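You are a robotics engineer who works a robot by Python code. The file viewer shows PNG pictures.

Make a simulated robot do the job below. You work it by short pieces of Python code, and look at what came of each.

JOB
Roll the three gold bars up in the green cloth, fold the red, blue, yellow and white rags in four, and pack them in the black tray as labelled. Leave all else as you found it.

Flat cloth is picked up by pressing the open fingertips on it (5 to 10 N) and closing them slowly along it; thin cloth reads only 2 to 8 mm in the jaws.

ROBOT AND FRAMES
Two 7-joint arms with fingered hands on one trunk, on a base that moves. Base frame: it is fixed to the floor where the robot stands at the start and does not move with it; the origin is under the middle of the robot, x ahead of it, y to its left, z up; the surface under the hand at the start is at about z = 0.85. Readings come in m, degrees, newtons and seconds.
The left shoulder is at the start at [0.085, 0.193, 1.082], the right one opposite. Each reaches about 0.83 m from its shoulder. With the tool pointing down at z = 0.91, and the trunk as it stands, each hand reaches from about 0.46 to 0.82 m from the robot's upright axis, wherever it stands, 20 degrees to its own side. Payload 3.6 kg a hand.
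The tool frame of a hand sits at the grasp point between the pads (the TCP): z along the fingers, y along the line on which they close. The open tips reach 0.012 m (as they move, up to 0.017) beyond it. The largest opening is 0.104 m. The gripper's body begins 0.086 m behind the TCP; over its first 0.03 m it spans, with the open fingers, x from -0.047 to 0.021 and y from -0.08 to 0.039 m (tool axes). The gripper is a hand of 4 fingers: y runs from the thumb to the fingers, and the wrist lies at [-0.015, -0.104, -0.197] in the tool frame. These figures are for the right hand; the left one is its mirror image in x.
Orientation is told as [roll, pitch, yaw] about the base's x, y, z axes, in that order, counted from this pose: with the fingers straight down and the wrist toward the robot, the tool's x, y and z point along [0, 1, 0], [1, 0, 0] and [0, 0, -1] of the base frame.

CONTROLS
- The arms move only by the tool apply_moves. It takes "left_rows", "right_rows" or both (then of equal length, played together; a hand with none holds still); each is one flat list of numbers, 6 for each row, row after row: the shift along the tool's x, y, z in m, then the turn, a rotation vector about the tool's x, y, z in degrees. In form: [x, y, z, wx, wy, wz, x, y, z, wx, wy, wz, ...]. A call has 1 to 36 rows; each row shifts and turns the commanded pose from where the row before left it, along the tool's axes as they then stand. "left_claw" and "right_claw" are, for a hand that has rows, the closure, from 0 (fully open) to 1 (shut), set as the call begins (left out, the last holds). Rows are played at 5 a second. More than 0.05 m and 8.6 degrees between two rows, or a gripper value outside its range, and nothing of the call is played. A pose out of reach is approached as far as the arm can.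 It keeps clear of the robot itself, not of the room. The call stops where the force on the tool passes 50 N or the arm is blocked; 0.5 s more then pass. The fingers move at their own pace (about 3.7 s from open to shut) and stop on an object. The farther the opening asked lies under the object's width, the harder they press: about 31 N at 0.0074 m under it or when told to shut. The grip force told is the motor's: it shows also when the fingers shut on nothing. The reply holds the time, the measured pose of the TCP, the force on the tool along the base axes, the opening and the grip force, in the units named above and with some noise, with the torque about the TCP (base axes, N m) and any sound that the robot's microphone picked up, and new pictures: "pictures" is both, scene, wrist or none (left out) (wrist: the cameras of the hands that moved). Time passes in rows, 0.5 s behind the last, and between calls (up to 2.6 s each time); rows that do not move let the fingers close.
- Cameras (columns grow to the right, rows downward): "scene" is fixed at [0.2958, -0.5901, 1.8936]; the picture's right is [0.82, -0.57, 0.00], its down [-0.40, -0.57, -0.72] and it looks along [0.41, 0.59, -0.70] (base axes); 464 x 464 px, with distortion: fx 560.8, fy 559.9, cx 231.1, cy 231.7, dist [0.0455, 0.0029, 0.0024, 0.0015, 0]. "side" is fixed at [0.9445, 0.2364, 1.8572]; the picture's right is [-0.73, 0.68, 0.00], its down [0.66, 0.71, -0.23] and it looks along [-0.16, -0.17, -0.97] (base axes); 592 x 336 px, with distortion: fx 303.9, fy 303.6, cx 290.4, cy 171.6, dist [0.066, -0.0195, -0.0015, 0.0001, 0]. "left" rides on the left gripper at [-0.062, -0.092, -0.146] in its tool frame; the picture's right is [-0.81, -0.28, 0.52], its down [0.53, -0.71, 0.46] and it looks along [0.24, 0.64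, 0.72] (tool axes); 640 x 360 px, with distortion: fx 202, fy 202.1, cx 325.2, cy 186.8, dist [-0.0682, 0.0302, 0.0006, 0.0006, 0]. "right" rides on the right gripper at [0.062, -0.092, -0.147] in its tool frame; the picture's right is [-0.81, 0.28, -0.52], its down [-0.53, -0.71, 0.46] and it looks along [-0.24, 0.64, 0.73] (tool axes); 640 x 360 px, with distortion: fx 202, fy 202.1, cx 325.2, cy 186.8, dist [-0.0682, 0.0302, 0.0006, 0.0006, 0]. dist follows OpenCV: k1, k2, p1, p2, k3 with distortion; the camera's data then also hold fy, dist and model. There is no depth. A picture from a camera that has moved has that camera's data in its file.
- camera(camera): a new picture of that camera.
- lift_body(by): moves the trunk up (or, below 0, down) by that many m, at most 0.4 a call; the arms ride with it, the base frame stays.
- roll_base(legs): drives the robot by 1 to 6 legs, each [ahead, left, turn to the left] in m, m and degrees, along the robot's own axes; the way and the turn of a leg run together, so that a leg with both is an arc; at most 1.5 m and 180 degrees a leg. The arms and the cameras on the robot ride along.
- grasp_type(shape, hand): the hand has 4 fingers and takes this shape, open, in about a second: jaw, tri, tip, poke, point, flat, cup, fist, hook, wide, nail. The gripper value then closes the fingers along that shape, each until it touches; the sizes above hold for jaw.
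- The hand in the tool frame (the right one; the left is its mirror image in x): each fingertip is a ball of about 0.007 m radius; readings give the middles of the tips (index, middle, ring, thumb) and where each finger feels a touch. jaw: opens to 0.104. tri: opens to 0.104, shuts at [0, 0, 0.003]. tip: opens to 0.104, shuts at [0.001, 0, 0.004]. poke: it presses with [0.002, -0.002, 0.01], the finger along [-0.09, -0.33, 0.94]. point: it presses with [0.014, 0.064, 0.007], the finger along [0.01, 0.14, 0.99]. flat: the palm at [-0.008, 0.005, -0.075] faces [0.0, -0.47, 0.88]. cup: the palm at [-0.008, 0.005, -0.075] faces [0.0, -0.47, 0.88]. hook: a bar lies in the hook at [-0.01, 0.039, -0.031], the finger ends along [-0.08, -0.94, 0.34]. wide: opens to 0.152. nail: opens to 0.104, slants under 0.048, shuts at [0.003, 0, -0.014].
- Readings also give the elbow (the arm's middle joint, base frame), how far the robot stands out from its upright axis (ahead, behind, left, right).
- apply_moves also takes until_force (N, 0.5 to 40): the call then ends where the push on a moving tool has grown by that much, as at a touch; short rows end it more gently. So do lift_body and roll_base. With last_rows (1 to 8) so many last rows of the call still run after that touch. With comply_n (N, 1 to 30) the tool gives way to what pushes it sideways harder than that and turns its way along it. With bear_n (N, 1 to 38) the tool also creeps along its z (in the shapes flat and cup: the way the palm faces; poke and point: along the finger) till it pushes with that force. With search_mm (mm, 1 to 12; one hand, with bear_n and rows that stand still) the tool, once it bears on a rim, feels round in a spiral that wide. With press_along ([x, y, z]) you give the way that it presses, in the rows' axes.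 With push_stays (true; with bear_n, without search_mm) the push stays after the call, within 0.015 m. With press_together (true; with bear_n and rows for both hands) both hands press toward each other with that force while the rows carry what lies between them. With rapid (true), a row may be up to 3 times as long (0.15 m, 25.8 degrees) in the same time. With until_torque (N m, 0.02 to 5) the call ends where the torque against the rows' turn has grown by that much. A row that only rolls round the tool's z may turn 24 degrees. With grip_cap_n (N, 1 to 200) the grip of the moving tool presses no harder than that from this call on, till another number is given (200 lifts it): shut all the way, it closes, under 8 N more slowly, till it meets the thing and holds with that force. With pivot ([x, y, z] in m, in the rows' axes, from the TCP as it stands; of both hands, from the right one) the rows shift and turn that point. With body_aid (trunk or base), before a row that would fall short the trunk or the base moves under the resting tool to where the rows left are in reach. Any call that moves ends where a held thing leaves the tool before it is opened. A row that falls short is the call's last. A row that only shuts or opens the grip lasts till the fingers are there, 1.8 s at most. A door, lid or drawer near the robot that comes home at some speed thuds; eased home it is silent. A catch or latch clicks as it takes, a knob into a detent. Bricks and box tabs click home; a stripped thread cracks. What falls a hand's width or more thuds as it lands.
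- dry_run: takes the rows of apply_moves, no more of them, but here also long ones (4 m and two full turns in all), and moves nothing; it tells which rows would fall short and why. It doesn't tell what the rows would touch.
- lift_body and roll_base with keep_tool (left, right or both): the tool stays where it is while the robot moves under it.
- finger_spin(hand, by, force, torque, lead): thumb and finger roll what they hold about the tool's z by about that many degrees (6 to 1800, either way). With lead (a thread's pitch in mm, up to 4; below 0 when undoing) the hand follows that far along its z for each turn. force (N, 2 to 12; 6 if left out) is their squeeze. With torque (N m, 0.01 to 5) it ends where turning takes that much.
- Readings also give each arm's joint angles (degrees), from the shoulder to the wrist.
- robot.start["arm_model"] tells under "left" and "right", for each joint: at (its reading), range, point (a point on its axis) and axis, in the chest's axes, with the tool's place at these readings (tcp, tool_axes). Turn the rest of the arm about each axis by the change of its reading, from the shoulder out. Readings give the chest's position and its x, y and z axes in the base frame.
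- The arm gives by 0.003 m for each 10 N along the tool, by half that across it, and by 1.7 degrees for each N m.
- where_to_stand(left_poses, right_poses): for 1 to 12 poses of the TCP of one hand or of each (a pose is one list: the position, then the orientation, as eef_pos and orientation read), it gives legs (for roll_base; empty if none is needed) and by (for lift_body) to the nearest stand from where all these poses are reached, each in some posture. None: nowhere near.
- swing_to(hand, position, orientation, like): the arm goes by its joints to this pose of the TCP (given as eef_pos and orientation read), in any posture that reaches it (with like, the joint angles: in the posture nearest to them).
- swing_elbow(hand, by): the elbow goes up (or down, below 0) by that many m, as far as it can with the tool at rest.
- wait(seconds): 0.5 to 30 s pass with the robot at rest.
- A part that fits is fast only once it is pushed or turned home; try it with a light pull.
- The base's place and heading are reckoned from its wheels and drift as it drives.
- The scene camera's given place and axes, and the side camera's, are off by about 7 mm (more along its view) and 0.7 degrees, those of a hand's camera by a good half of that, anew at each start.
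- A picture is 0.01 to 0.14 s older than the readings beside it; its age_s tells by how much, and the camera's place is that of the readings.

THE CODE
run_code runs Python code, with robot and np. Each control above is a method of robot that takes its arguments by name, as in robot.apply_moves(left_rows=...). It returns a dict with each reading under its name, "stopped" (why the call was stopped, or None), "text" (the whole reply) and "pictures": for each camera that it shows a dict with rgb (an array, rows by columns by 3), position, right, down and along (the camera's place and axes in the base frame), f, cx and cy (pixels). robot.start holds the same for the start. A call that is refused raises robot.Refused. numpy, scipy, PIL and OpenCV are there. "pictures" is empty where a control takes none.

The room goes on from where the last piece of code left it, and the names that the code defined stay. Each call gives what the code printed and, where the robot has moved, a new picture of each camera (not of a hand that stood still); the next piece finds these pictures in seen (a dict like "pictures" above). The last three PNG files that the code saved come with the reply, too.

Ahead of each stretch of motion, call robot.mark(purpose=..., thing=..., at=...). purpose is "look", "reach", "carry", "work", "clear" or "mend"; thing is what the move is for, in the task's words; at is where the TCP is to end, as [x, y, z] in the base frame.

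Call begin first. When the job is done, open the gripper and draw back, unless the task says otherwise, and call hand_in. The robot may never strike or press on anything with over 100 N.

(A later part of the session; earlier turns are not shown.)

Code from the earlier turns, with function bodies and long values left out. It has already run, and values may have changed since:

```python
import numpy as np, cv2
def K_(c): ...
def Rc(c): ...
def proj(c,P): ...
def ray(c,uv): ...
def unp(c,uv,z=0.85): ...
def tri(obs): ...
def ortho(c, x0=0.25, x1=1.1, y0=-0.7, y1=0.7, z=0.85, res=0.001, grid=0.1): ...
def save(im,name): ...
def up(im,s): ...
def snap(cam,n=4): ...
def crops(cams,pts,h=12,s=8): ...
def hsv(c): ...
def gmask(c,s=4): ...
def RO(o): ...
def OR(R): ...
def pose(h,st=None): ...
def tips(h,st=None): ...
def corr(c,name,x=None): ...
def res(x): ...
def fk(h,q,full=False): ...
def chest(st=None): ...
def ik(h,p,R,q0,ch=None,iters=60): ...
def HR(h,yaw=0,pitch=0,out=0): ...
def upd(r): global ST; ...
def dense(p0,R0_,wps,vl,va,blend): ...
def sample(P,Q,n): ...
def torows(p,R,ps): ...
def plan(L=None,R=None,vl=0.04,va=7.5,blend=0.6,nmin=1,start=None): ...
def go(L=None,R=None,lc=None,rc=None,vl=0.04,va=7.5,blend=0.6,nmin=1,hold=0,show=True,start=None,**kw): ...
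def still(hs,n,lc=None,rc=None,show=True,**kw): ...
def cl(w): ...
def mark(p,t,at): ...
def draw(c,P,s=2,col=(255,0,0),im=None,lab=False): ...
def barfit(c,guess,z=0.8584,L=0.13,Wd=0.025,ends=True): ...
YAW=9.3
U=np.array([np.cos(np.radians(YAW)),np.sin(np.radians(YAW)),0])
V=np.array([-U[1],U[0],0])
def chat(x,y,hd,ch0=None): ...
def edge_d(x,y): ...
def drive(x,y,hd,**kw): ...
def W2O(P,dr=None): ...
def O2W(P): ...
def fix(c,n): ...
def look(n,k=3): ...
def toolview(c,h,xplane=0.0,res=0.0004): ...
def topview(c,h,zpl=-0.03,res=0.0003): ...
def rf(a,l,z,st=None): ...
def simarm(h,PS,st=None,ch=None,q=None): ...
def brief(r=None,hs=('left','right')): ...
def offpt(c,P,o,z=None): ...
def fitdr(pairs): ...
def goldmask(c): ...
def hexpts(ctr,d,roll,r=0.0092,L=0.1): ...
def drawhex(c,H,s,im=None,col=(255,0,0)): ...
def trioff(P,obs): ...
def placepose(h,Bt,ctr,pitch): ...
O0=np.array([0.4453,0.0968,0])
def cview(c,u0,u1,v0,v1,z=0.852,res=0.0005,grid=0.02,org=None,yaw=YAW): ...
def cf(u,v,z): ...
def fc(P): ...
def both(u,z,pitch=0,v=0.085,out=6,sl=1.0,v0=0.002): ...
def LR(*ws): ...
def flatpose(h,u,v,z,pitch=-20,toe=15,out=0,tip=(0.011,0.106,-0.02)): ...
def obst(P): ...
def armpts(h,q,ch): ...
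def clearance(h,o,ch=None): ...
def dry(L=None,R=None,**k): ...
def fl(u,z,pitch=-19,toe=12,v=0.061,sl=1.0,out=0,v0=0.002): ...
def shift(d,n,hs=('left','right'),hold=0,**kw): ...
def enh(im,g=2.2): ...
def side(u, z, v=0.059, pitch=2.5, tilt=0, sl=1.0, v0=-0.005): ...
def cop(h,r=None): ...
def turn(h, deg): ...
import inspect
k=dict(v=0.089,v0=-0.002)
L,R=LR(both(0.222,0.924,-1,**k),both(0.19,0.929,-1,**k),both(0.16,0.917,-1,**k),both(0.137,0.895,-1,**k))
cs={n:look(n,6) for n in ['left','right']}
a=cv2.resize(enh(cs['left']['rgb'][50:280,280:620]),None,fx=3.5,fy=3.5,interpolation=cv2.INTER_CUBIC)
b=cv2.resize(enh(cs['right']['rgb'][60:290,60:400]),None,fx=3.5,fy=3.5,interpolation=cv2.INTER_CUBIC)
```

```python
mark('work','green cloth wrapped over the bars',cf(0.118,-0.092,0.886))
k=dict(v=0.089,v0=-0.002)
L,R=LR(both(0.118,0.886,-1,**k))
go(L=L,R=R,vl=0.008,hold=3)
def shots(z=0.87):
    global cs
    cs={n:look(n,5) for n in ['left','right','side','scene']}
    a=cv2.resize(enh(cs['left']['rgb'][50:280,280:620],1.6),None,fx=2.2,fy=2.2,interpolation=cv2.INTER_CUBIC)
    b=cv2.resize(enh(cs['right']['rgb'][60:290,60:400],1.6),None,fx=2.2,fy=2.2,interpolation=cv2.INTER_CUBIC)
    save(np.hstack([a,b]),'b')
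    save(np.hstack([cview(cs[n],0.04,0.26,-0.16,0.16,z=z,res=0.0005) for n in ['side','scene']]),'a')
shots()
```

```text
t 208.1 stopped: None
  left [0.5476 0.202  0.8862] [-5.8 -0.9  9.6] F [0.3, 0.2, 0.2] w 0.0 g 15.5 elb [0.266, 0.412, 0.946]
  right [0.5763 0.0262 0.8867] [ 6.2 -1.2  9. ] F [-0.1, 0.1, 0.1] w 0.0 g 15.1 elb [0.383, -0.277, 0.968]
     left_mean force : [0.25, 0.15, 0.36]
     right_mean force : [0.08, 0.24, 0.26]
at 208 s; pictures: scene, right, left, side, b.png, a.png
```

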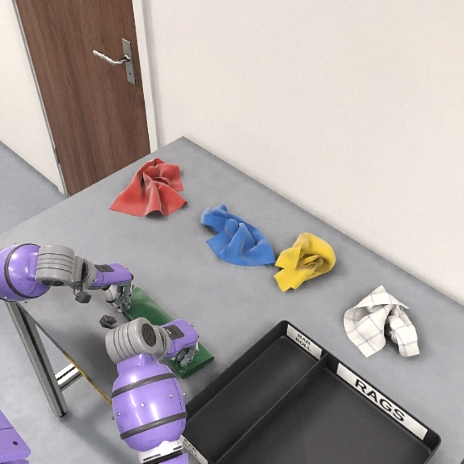

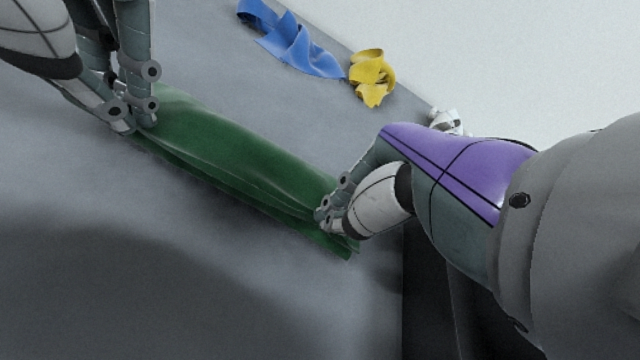

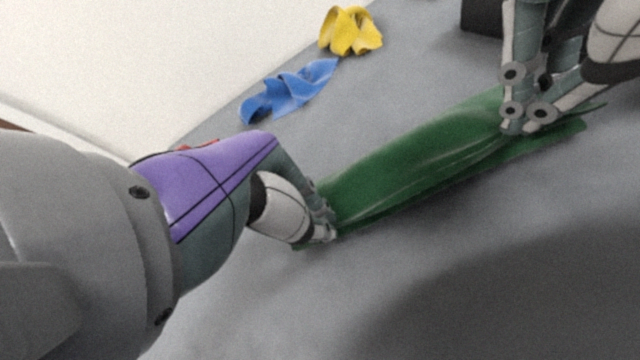

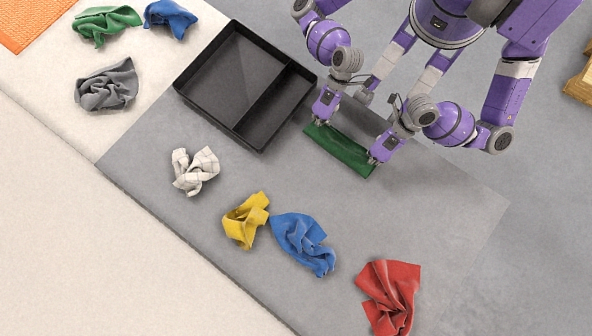

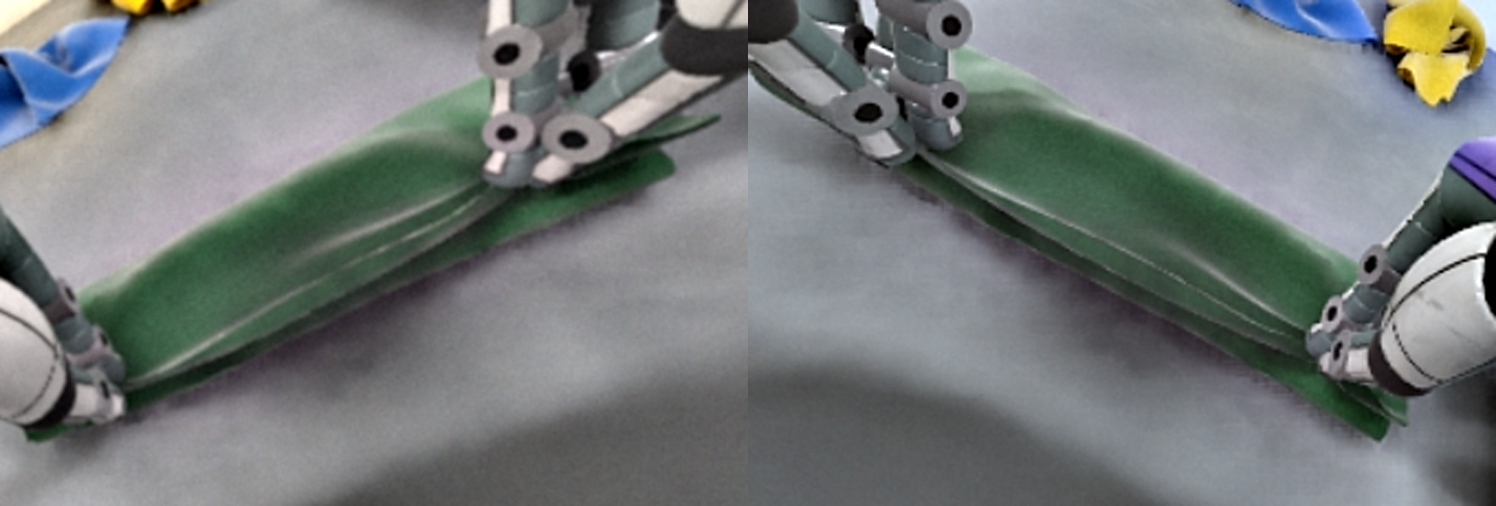

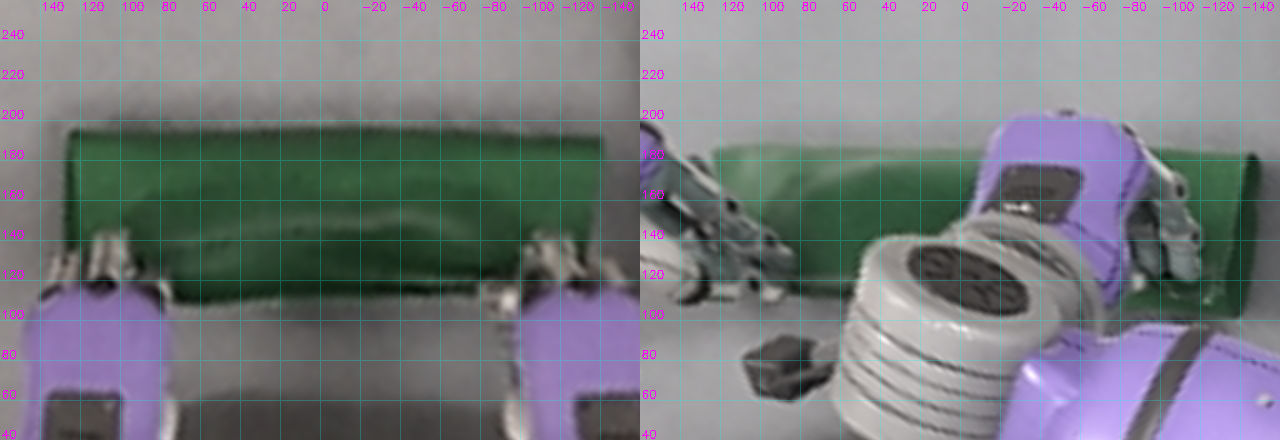

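```python
mark('work','outer end of the green cloth laid behind the roll',cf(0.082,-0.092,0.868))
k=dict(v=0.089,v0=-0.002)
L,R=LR(both(0.098,0.882,3,**k),both(0.082,0.869,8,**k))
if dry(L=L,R=R,vl=0.01):
    go(L=L,R=R,vl=0.01,hold=2)
shots()
for h in ('left','right'): print(h,[fc(t).round(4) for t in tips(h)])
```

```text
8 rows: every row is in reach
   left low elbow [0.261 0.41  0.941] end q [  66.   30.  -43.  123.   32. -101.   57.] err 0.0001 clear (np.float64(0.074), 'fore', 'table', 6)
   right low elbow [ 0.379 -0.278  0.964] end q [ 70.  37. -47. 125.  36. -97.  61.] err 0.0001 clear (np.float64(0.057), 'bulb', 'tray', 7)
   arm to arm (np.float64(0.032), 'cam', 'cam', 0)
t 210.2 stopped: None
  left [0.5124 0.1957 0.8684] [-6.   7.9  9.1] F [0.4, -0.2, 0.9] w 0.0 g 15.5 elb [0.261, 0.409, 0.94]
  right [0.5408 0.0199 0.8694] [6.1 8.  9.6] F [-0.2, 0.3, 0.8] w 0.0 g 15.0 elb [0.379, -0.2781, 0.964]
     left_mean force : [0.43, -0.19, 0.92]
     right_mean force : [-0.16, 0.4, 0.86]
left [array([0.0862, 0.0818, 0.8627]), array([0.0841, 0.0982, 0.8638]), array([0.0818, 0.115 , 0.8642]), array([0.0736, 0.0871, 0.8661])]
right [array([ 0.081 , -0.0836,  0.8675]), array([ 0.0852, -0.1016,  0.8647]), array([ 0.0807, -0.1192,  0.8664]), array([ 0.0761, -0.0911,  0.8664])]
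at 210 s; pictures: scene, right, left, side, b.png, a.png
```

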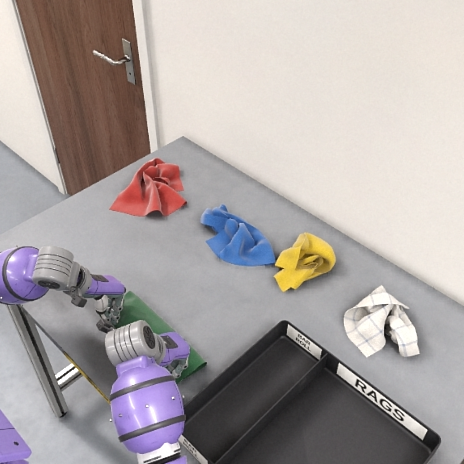

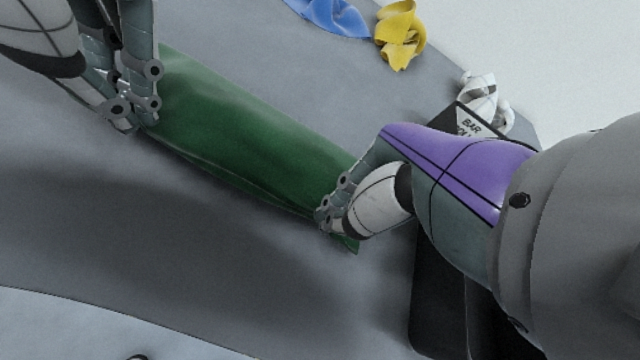

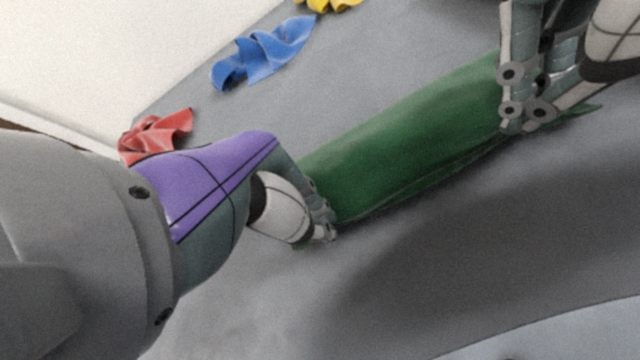

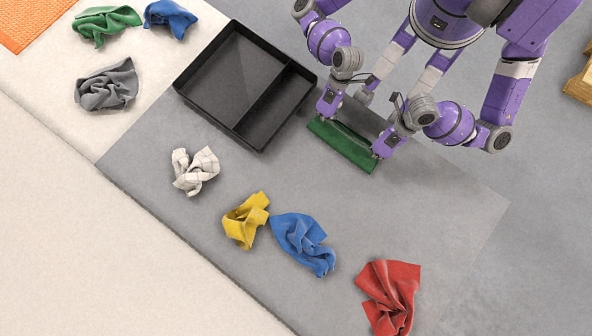

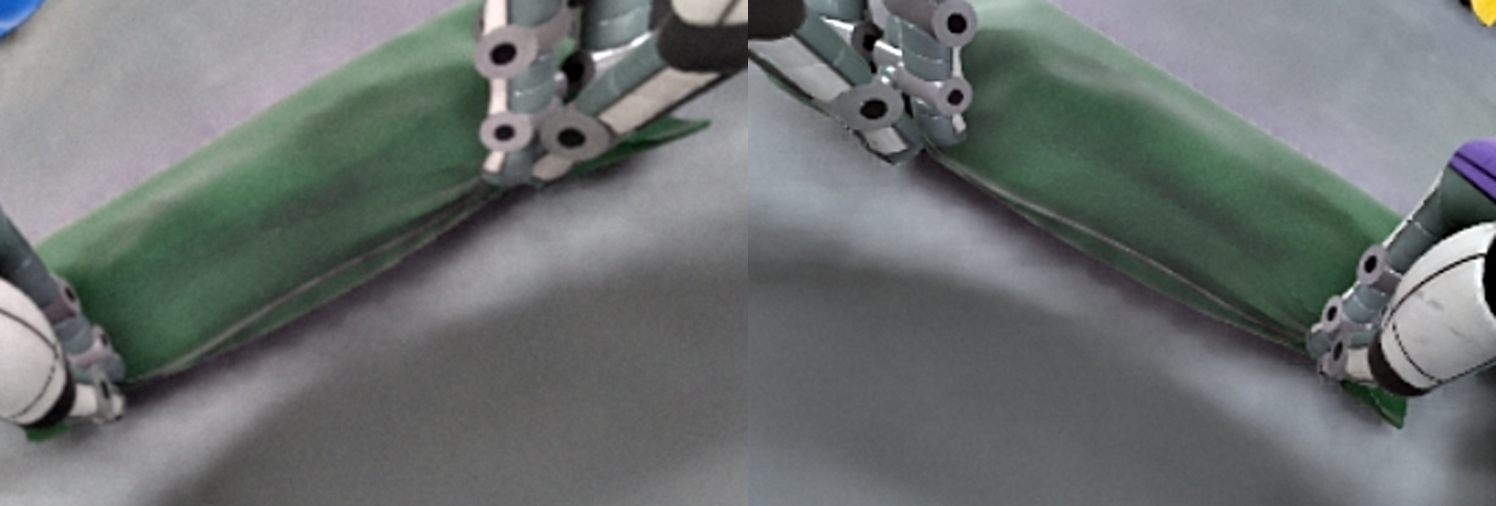

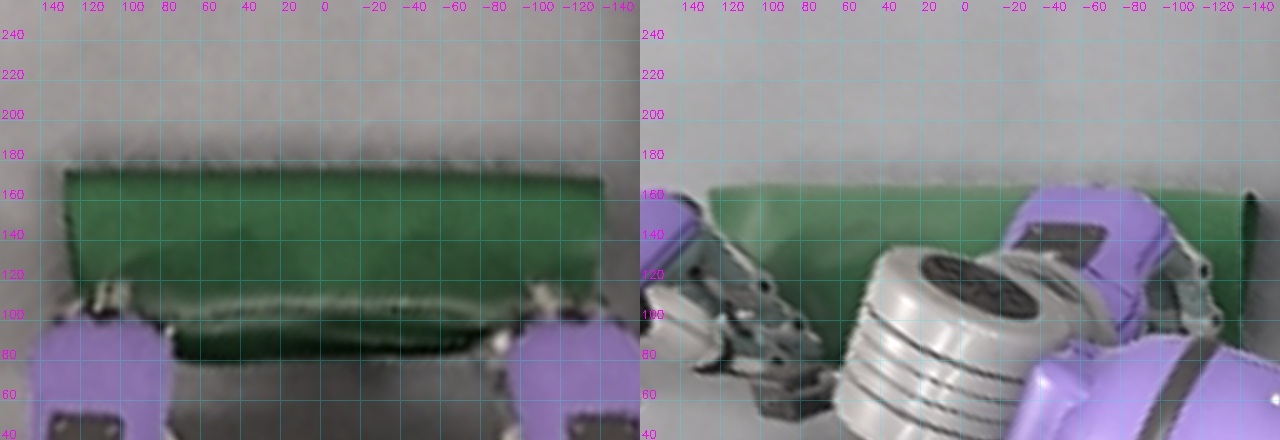

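```python
mark('clear','outer end of the green cloth',cf(0.05,-0.092,0.90))
k=dict(v=0.089,v0=-0.002)
L,R=LR(both(0.070,0.869,8,sl=0.35,**k),both(0.043,0.868,10,**k),both(0.05,0.90,10,sl=1.5,**k))
if dry(L=L,R=R,vl=0.008,blend=0.3):
    go(L=L,R=R,vl=0.008,blend=0.3,lc=cl(0.022),rc=cl(0.022))
shots()
for h in ('left','right'): print(h,[fc(t).round(4) for t in tips(h)])
```

```text
12 rows: every row is in reach
   left low elbow [0.249 0.413 0.934] end q [  68.   30.  -40.  130.   36. -111.   60.] err 0.0002 clear (np.float64(0.074), 'fore', 'table', 1)
   right low elbow [ 0.369 -0.286  0.959] end q [  71.   37.  -44.  131.   42. -106.   65.] err 0.0002 clear (np.float64(0.057), 'bulb', 'tray', 0)
   arm to arm (np.float64(0.033), 'cam', 'cam', 3)
t 213.6 stopped: None
  left [0.4805 0.1916 0.9002] [-6.   9.8  9.2] F [0.0, 0.3, 0.1] w 0.0225 g 0.1 elb [0.271, 0.427, 0.965]
  right [0.5099 0.0153 0.8998] [6.  9.8 9.3] F [-0.4, -0.2, 0.2] w 0.0225 g 0.1 elb [0.388, -0.283, 0.979]
left [array([0.0672, 0.0826, 0.8941]), array([0.0668, 0.0986, 0.8923]), array([0.0684, 0.1138, 0.8946]), array([0.0315, 0.0877, 0.9005])]
right [array([ 0.0678, -0.0844,  0.8933]), array([ 0.0683, -0.1014,  0.8913]), array([ 0.0679, -0.1187,  0.8935]), array([ 0.0315, -0.0902,  0.8996])]
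at 214 s; pictures: scene, right, left, side, b.png, a.png
```

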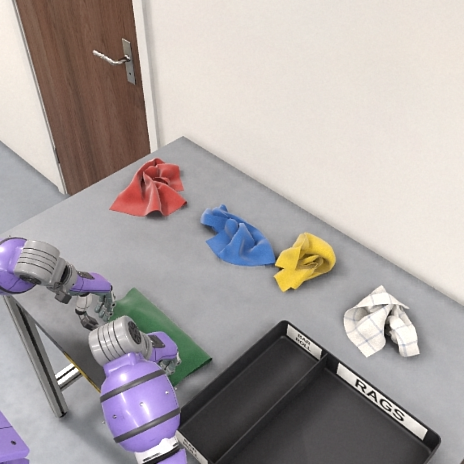

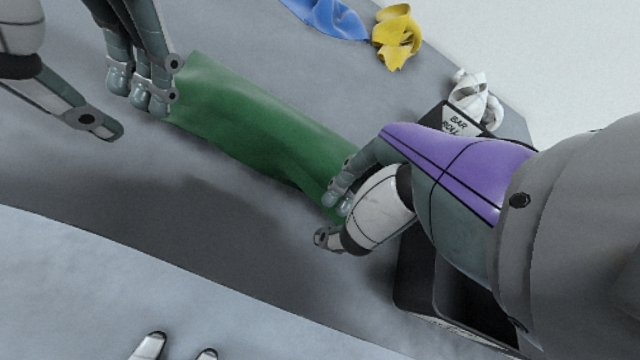

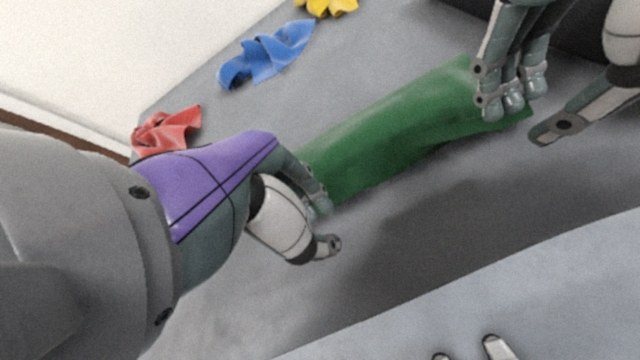

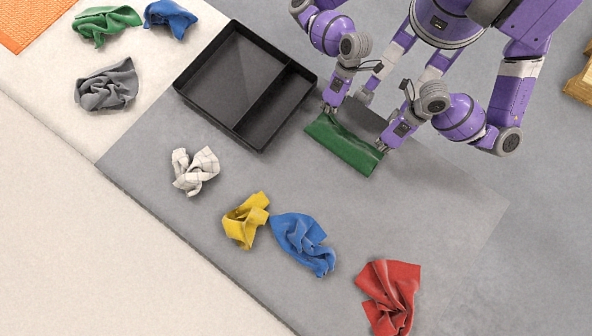

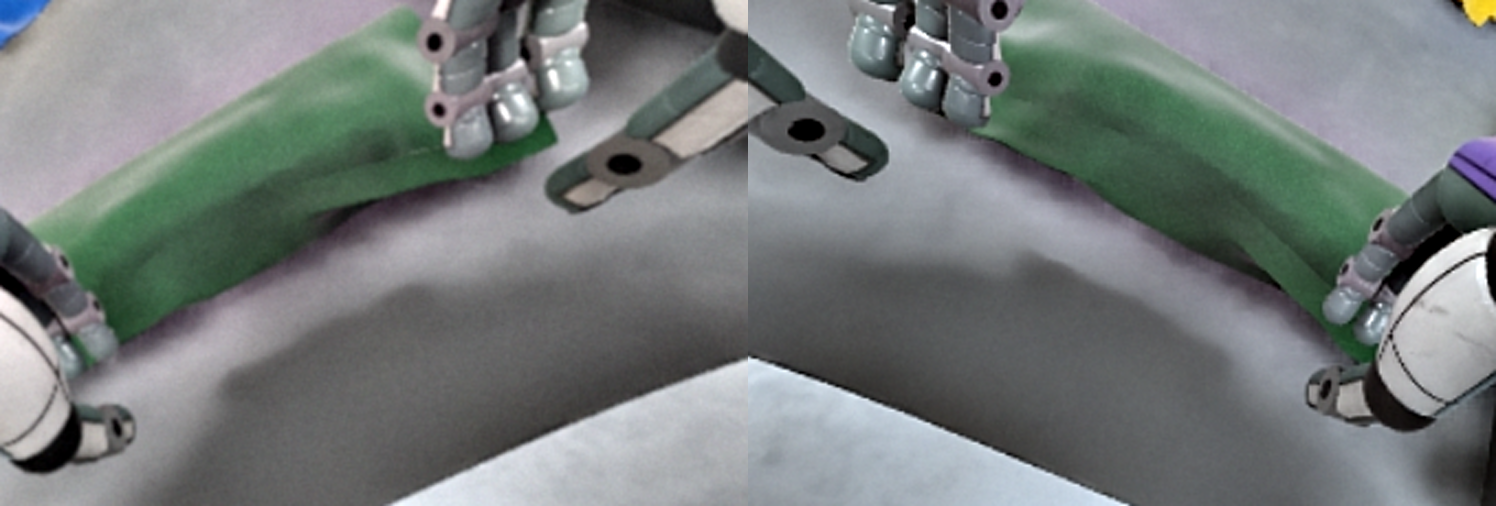

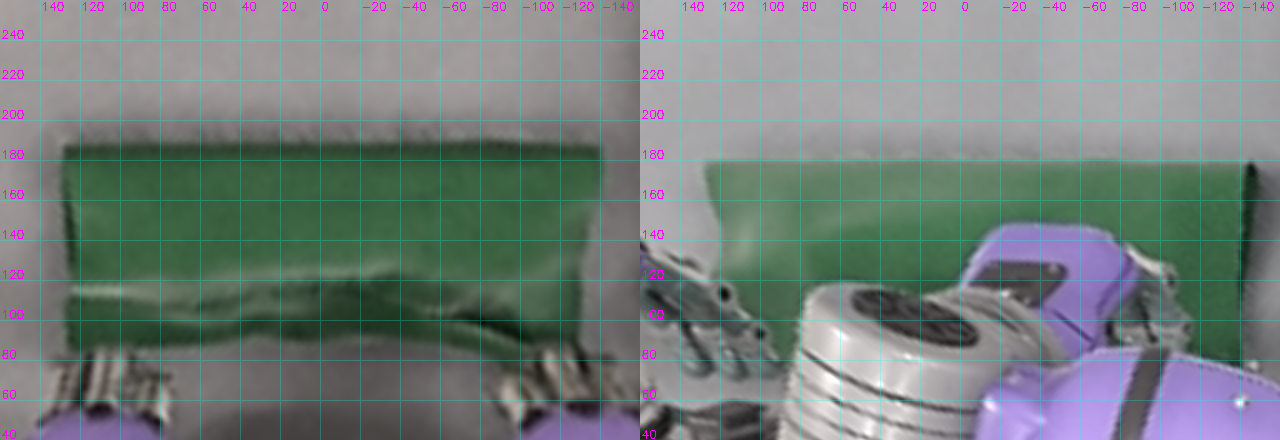

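```python
cs={n:look(n,12) for n in ['scene','side']}
cs.update({n:look(n,6) for n in ['left','right']})
def zoom(c,P,h=30,s=12,g=1.0,gam=0.6):
    u,v=proj(c,np.array([P]))[0]
    M=np.array([[s,0,(h-u)*s],[0,s,(h-v)*s]],float)
    im=cv2.warpAffine(c['rgb'],M,(2*h*s,2*h*s),flags=cv2.INTER_LANCZOS4)
    return (255*(im/255.)**gam).astype(np.uint8)
save(np.hstack([zoom(cs['scene'],cf(0.13,-0.12,0.86)),zoom(cs['side'],cf(0.13,0.11,0.86),h=20,s=18)]),'a')
save(np.hstack([cview(cs[n],0.04,0.24,-0.16,0.16,z=0.855,res=0.0005) for n in ['left','right']]),'b')
```

```text
at 214 s; pictures: a.png, b.png
```

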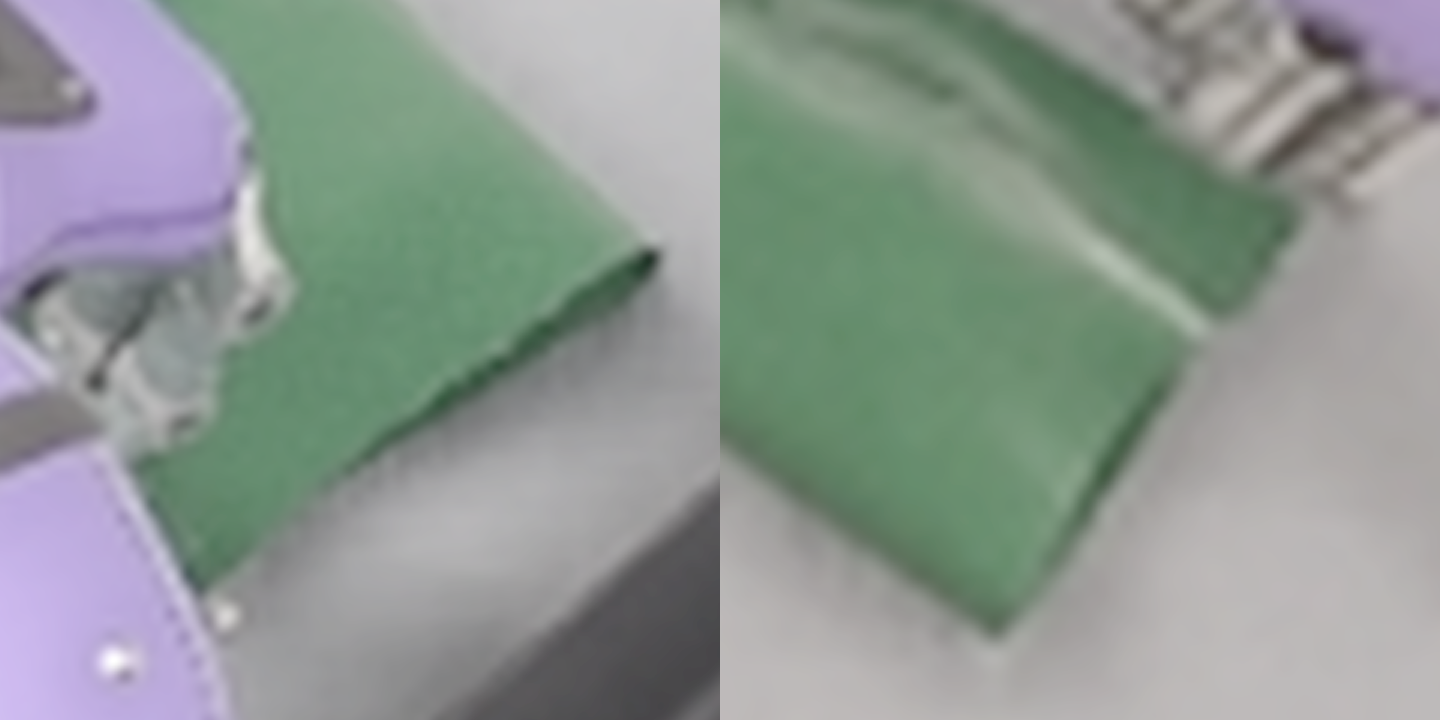

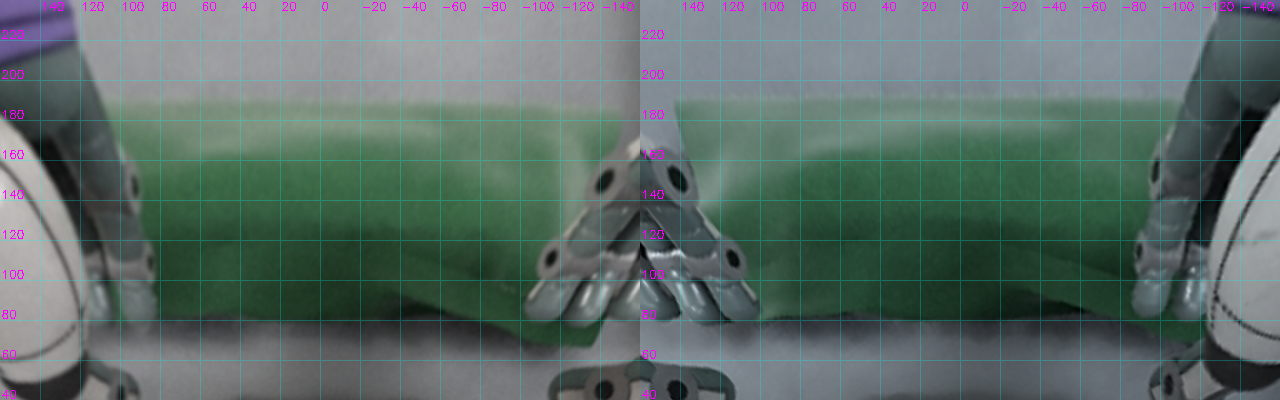

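```python
cs={n:look(n,24) for n in ['left','right']}
def rect(c,u0,u1,v0,v1,z,res,f=None):
    us=np.arange(u1,u0,-res); vs=np.arange(v1,v0,-res); A,B=np.meshgrid(us,vs,indexing='ij')
    P=O0*[1,1,0]+A[...,None]*U+B[...,None]*V+[0,0,z]
    uv=proj(c,P).reshape(A.shape+(2,)).astype(np.float32)
    return cv2.remap(c['rgb'].astype(np.float32) if f is None else f,uv[...,0],uv[...,1],cv2.INTER_CUBIC),us,vs
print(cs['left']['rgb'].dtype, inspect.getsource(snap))
def hp(im,s1=1.0,s2=6):
    g=np.log(im.astype(np.float32).mean(-1)+5); return cv2.GaussianBlur(g,(0,0),s1)-cv2.GaussianBlur(g,(0,0),s2)
ims=[]
for n in cs:
    r,us,vs=rect(cs[n],0.05,0.21,-0.12,0.12,0.868,0.0004)
    ims.append(np.clip(128+hp(r,2,25)*1500,0,255).astype(np.uint8))
save(np.dstack([np.vstack(ims)]*3),'a')
```

```text
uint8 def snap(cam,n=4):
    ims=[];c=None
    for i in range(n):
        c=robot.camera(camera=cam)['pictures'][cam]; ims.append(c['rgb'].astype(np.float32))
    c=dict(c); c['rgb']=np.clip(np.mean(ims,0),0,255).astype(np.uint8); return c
at 214 s; pictures: a.png
```

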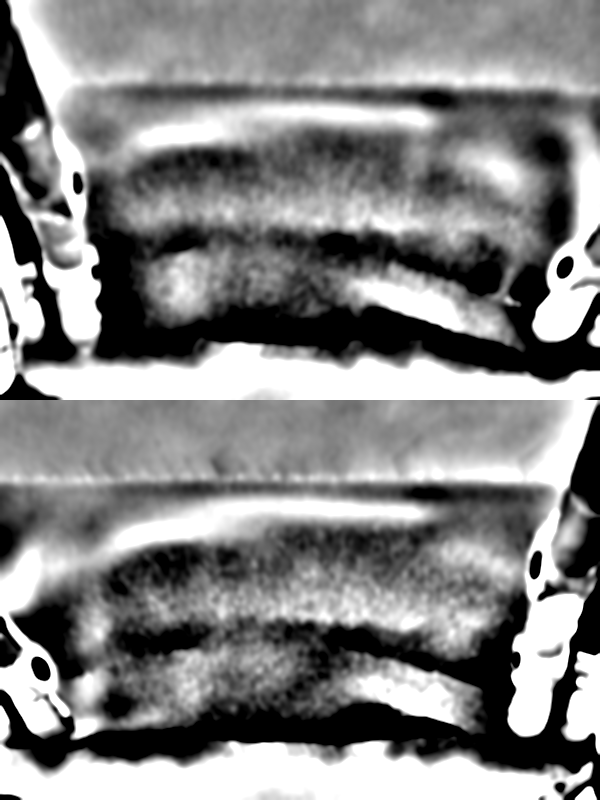

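```python
def snapf(cam,n):
    acc=0
    for i in range(n):
        c=robot.camera(camera=cam)['pictures'][cam]; acc=acc+c['rgb'].astype(np.float32)
    c=dict(c); f=acc/n; c['rgb']=f.astype(np.uint8); c=fix(c,cam); c['f32']=f; return c
cf2={n:snapf(n,40) for n in ['left','right']}
import matplotlib
matplotlib.use('Agg')
import matplotlib.pyplot as plt
```

```text
Traceback (most recent call last):
  File "code87", line 7, in <module>
    import matplotlib
ModuleNotFoundError: No module named 'matplotlib'
at 214 s; pictures: none, as the robot has not moved
```

```python
zs=np.arange(0.845,0.905,0.001)
def sweep(s1,s2,v0=-0.06,v1=0.06):
    F={n:hp(cf2[n]['f32'][...,1:2],s1,s2) for n in cf2}
    out=[]
    for z in zs:
        a,us,vs=rect(cf2['left'],0.05,0.23,v0,v1,z,0.0005,F['left']); b,_,_=rect(cf2['right'],0.05,0.23,v0,v1,z,0.0005,F['right'])
        # remove what is constant along v
        a=a-cv2.blur(a,(41,1)); b=b-cv2.blur(b,(41,1))
        k=lambda x: cv2.GaussianBlur(x.mean(1)[:,None],(0,0),5)[:,0]
        out.append(k(a*b)/np.sqrt(k(a*a)*k(b*b)))
    return np.array(out),us
ims=[]
for s1,s2 in [(0.6,2),(1.2,4),(2,8)]:
    o,us=sweep(s1,s2); im=np.clip(o[::-1,::-1]*400,0,255).astype(np.uint8); im=cv2.resize(im,None,fx=3,fy=6,interpolation=cv2.INTER_NEAREST); im=cv2.applyColorMap(im,cv2.COLORMAP_VIRIDIS)[...,::-1].copy()
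    for g in np.arange(0.06,0.23,0.02): cv2.putText(im,'%d'%round(g*1000),(int((g-0.05)/0.0005*3),12),0,0.4,(255,255,255),1)
    for g in np.arange(0.85,0.9,0.01): cv2.putText(im,'-%d'%round(g*1000),(0,int((zs[-1]-g)/0.001*6)+7),0,0.4,(255,255,255),1)
    ims.append(im)
save(np.vstack(ims),'a')
```

```text
at 214 s; pictures: a.png
```

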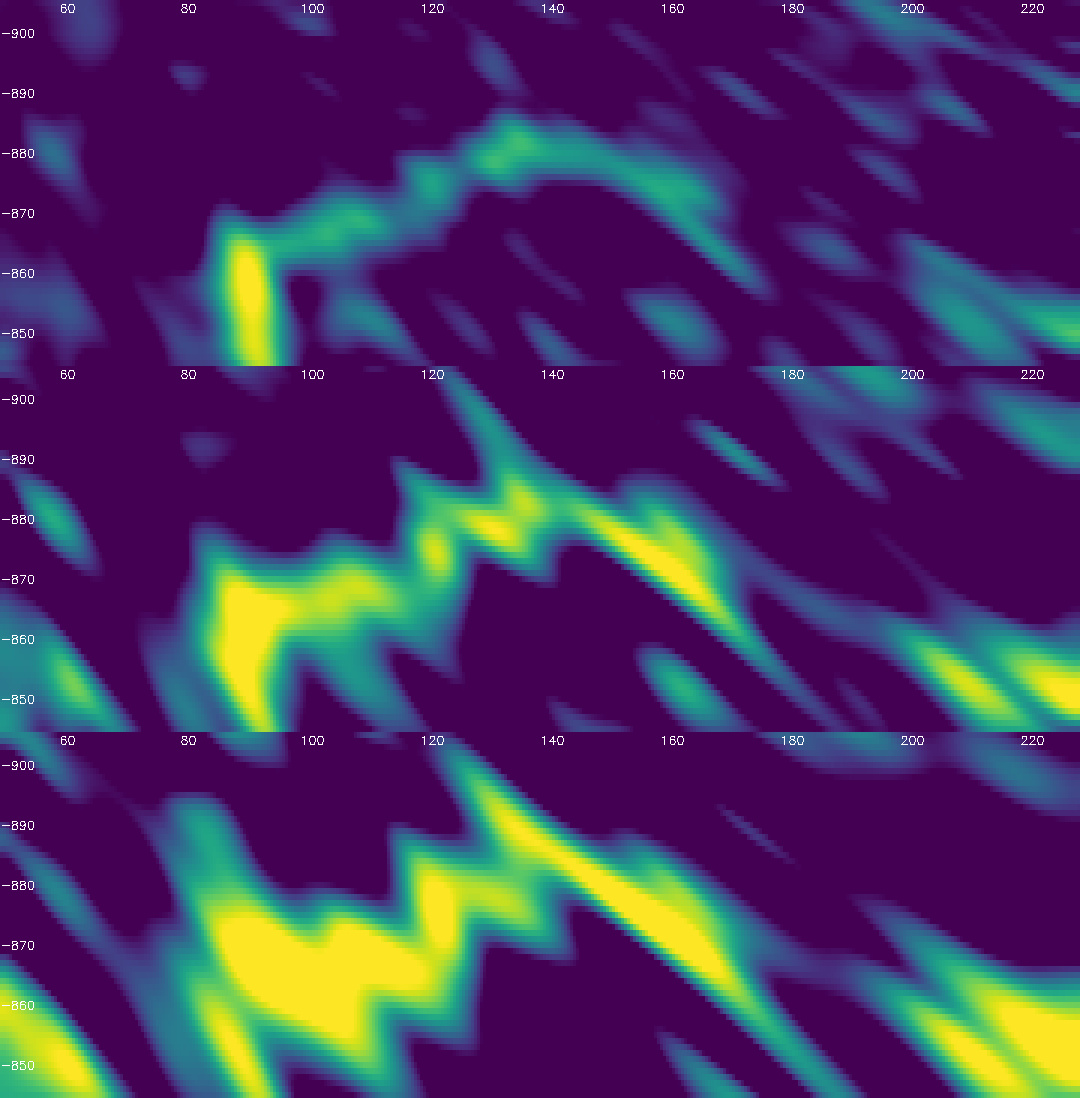

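```python
def hmap(ca,cb,u0,u1,v0,v1,zs,res=0.001,s1=0.8,s2=3,win=4):
    Fa=hp(ca['f32'],s1,s2); Fb=hp(cb['f32'],s1,s2); S_=[]
    for z in zs:
        a,us,vs=rect(ca,u0,u1,v0,v1,z,res,Fa); b,_,_=rect(cb,u0,u1,v0,v1,z,res,Fb)
        k=lambda x: cv2.GaussianBlur(x,(0,0),sigmaX=win*2,sigmaY=win*0.6)
        a=a-cv2.blur(a,(21,1)); b=b-cv2.blur(b,(21,1))
        S_.append(k(a*b)/np.sqrt(k(a*a)*k(b*b)+1e-12))
    return np.array(S_),us,vs
zs=np.arange(0.847,0.895,0.001)
S_,us,vs=hmap(cf2['left'],cf2['right'],0.06,0.20,-0.10,0.10,zs,res=0.001)
ims=[]
for vc in [0.07,0.045,0.02,-0.005,-0.03,-0.055,-0.075]:
    m=np.abs(vs-vc)<0.01; o=S_[:,:,m].mean(-1)
    im=np.clip(o[::-1,::-1]*400,0,255).astype(np.uint8); im=cv2.resize(im,None,fx=4,fy=4,interpolation=cv2.INTER_LINEAR); im=cv2.applyColorMap(im,cv2.COLORMAP_VIRIDIS)[...,::-1].copy()
    for g in np.arange(0.06,0.2,0.02): cv2.putText(im,'%d'%round(g*1000),(int((g-0.06)/0.001*4),12),0,0.4,(255,255,255),1)
    for g in np.arange(0.85,0.89,0.01): cv2.putText(im,'-%d'%round(g*1000),(0,int((zs[-1]-g)/0.001*4)+6),0,0.4,(255,255,255),1)
    cv2.putText(im,'v=%.3f'%vc,(450,30),0,0.5,(255,0,0),1); ims.append(im)
ims.append(ims[0]*0)
save(np.hstack([np.vstack(ims[:4]),np.vstack(ims[4:])]),'a')
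def gam(f,lo,hi): return (255*np.clip((f-lo)/(hi-lo),0,1)).astype(np.uint8)
a=cv2.resize(cf2['left']['f32'][50:230,290:550,1],None,fx=4,fy=4,interpolation=cv2.INTER_CUBIC); b=cv2.resize(cf2['right']['f32'][50:230,140:400,1],None,fx=4,fy=4,interpolation=cv2.INTER_CUBIC)
save(np.dstack([np.vstack([gam(a,40,120),gam(b,40,120)])]*3),'b')
```

```text
at 214 s; pictures: a.png, b.png
```

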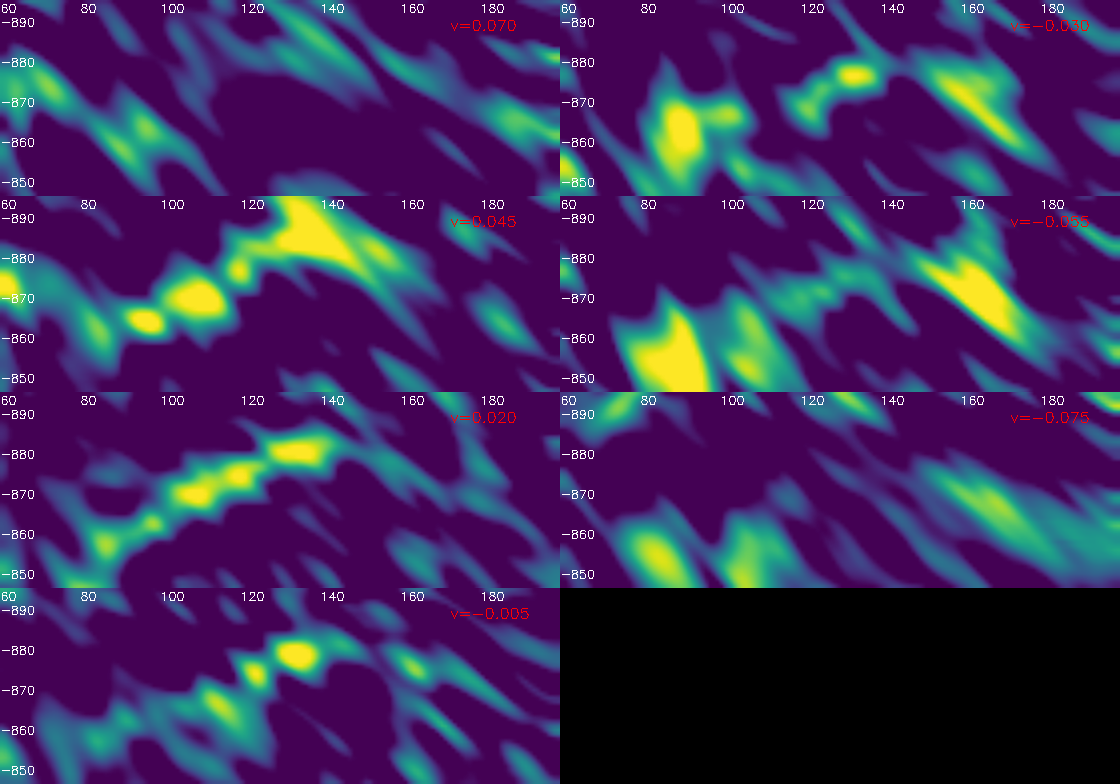

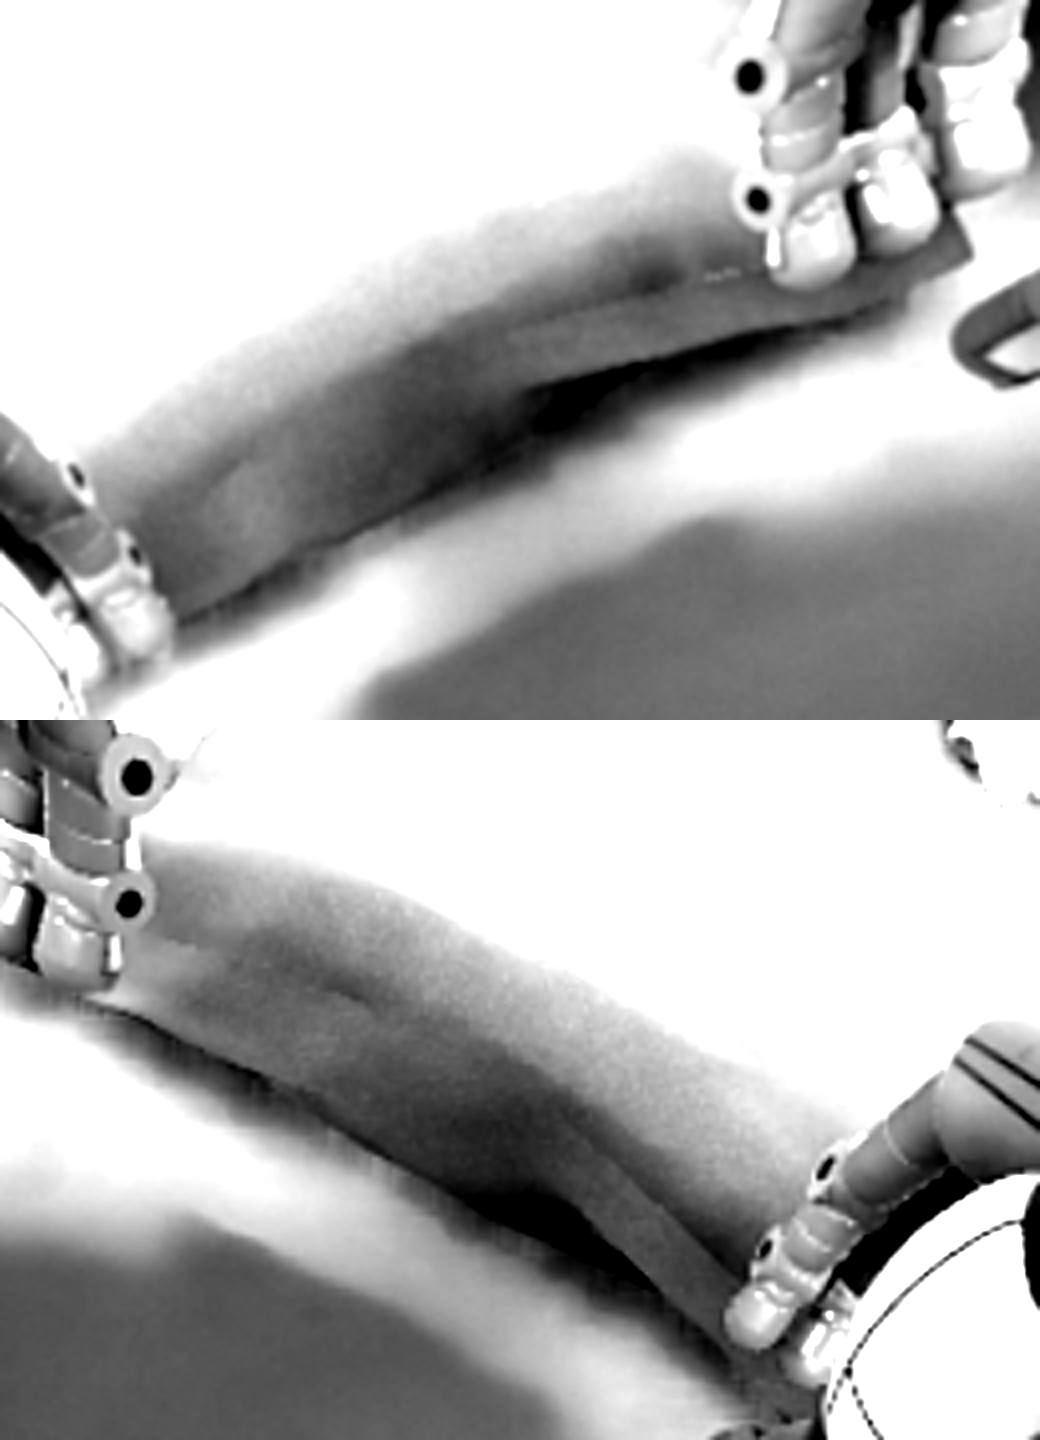

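```python
def byball(h,u,v,z,pitch,out,y=0.018,sl=1.0):
    Rm=HR(h,YAW,pitch,out); s=1 if h=='left' else -1
    return (cf(u,v,z)-Rm@np.array([0.011*s,y,0.004]),Rm,sl)
mark('work','outer hem of the green cloth smoothed out',cf(0.03,-0.06,0.868))
vl_,vr_=0.066,-0.072
pl=[(0.100,0.897,1.8),(0.119,0.886,1.2),(0.108,0.873,1),(0.095,0.8635,1),(0.075,0.8605,1),(0.045,0.8605,1),(0.05,0.895,1.8)]
pr=[(0.100,0.895,1.8),(0.116,0.880,1.2),(0.105,0.867,1),(0.092,0.8615,1),(0.072,0.8605,1),(0.042,0.8605,1),(0.05,0.895,1.8)]
L=[byball('left',u,vl_,z,12,15,sl=s) for u,z,s in pl]; R=[byball('right',u,vr_,z,12,15,sl=s) for u,z,s in pr]
ok=dry(L=L,R=R,vl=0.009,blend=0.3); print(ok)
for h,w in (('left',L[4]),('right',R[4])):
    s=1 if h=='left' else -1
    print([fc(w[0]+w[1]@np.array(t)).round(4) for t in ([-0.006*s,0.018,0.004],[0.011*s,0.018,0.004],[0.028*s,0.019,0],[0,-0.019,0.003])])
```

```text
18 rows: every row is in reach
   left low elbow [0.245 0.418 0.937] end q [  68.   31.  -42.  132.   42. -105.   70.] err 0.0003 clear (np.float64(0.075), 'elbow', 'table', 5)
   right low elbow [ 0.361 -0.288  0.954] end q [  69.   37.  -43.  133.   45. -102.   72.] err 0.0002 clear (np.float64(0.053), 'bulb', 'tray', 7)
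   arm to arm (np.float64(0.023), 'cam', 'cam', 3)
True
[array([0.0759, 0.0496, 0.8648]), array([0.075 , 0.066 , 0.8605]), array([0.0759, 0.0835, 0.8598]), array([0.0396, 0.0556, 0.8719])]
[array([ 0.0729, -0.0556,  0.8648]), array([ 0.072 , -0.072 ,  0.8605]), array([ 0.0729, -0.0895,  0.8598]), array([ 0.0366, -0.0616,  0.8719])]
at 214 s; pictures: scene, side
```

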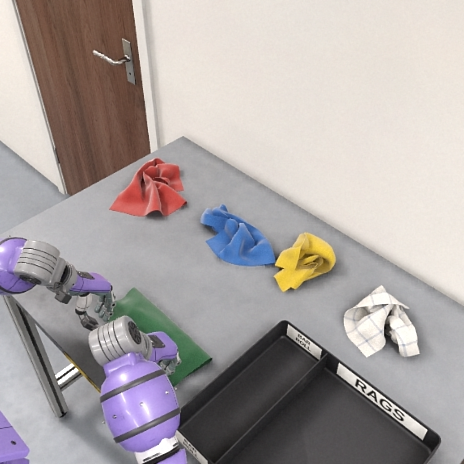

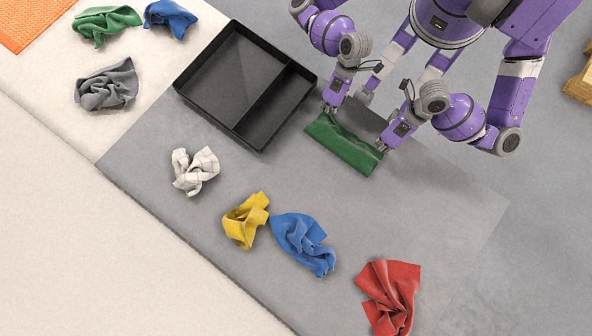

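```python
go(L=L,R=R,vl=0.009,blend=0.3)
def contrast(lo=40,hi=130):
    global cf2,cs
    cf2={n:snapf(n,16) for n in ['left','right']}
    a=cv2.resize(cf2['left']['f32'][50:250,280:580,1],None,fx=3,fy=3,interpolation=cv2.INTER_CUBIC); b=cv2.resize(cf2['right']['f32'][50:250,100:400,1],None,fx=3,fy=3,interpolation=cv2.INTER_CUBIC)
    save(np.dstack([np.vstack([gam(a,lo,hi),gam(b,lo,hi)])]*3),'b')
    cs={n:look(n,6) for n in ['side','scene']}; cs.update(cf2)
contrast()
save(np.vstack([np.hstack([cview(cs[n],0.02,0.22,-0.16,0.16,z=0.855,res=0.0005) for n in ns]) for ns in (['left','right'],['side','scene'])]),'a')
```

```text
t 217.6 stopped: None
  left [0.4696 0.1575 0.9056] [-14.9  12.1   9.3] F [0.1, 0.1, 0.2] w 0.0228 g 0.1 elb [0.269, 0.425, 0.962]
  right [0.4889 0.0401 0.9056] [15.  12.4  9.2] F [-0.6, -0.1, -0.2] w 0.0225 g 0.0 elb [0.378, -0.277, 0.963]
at 218 s; pictures: scene, right, left, side, b.png, a.png
```

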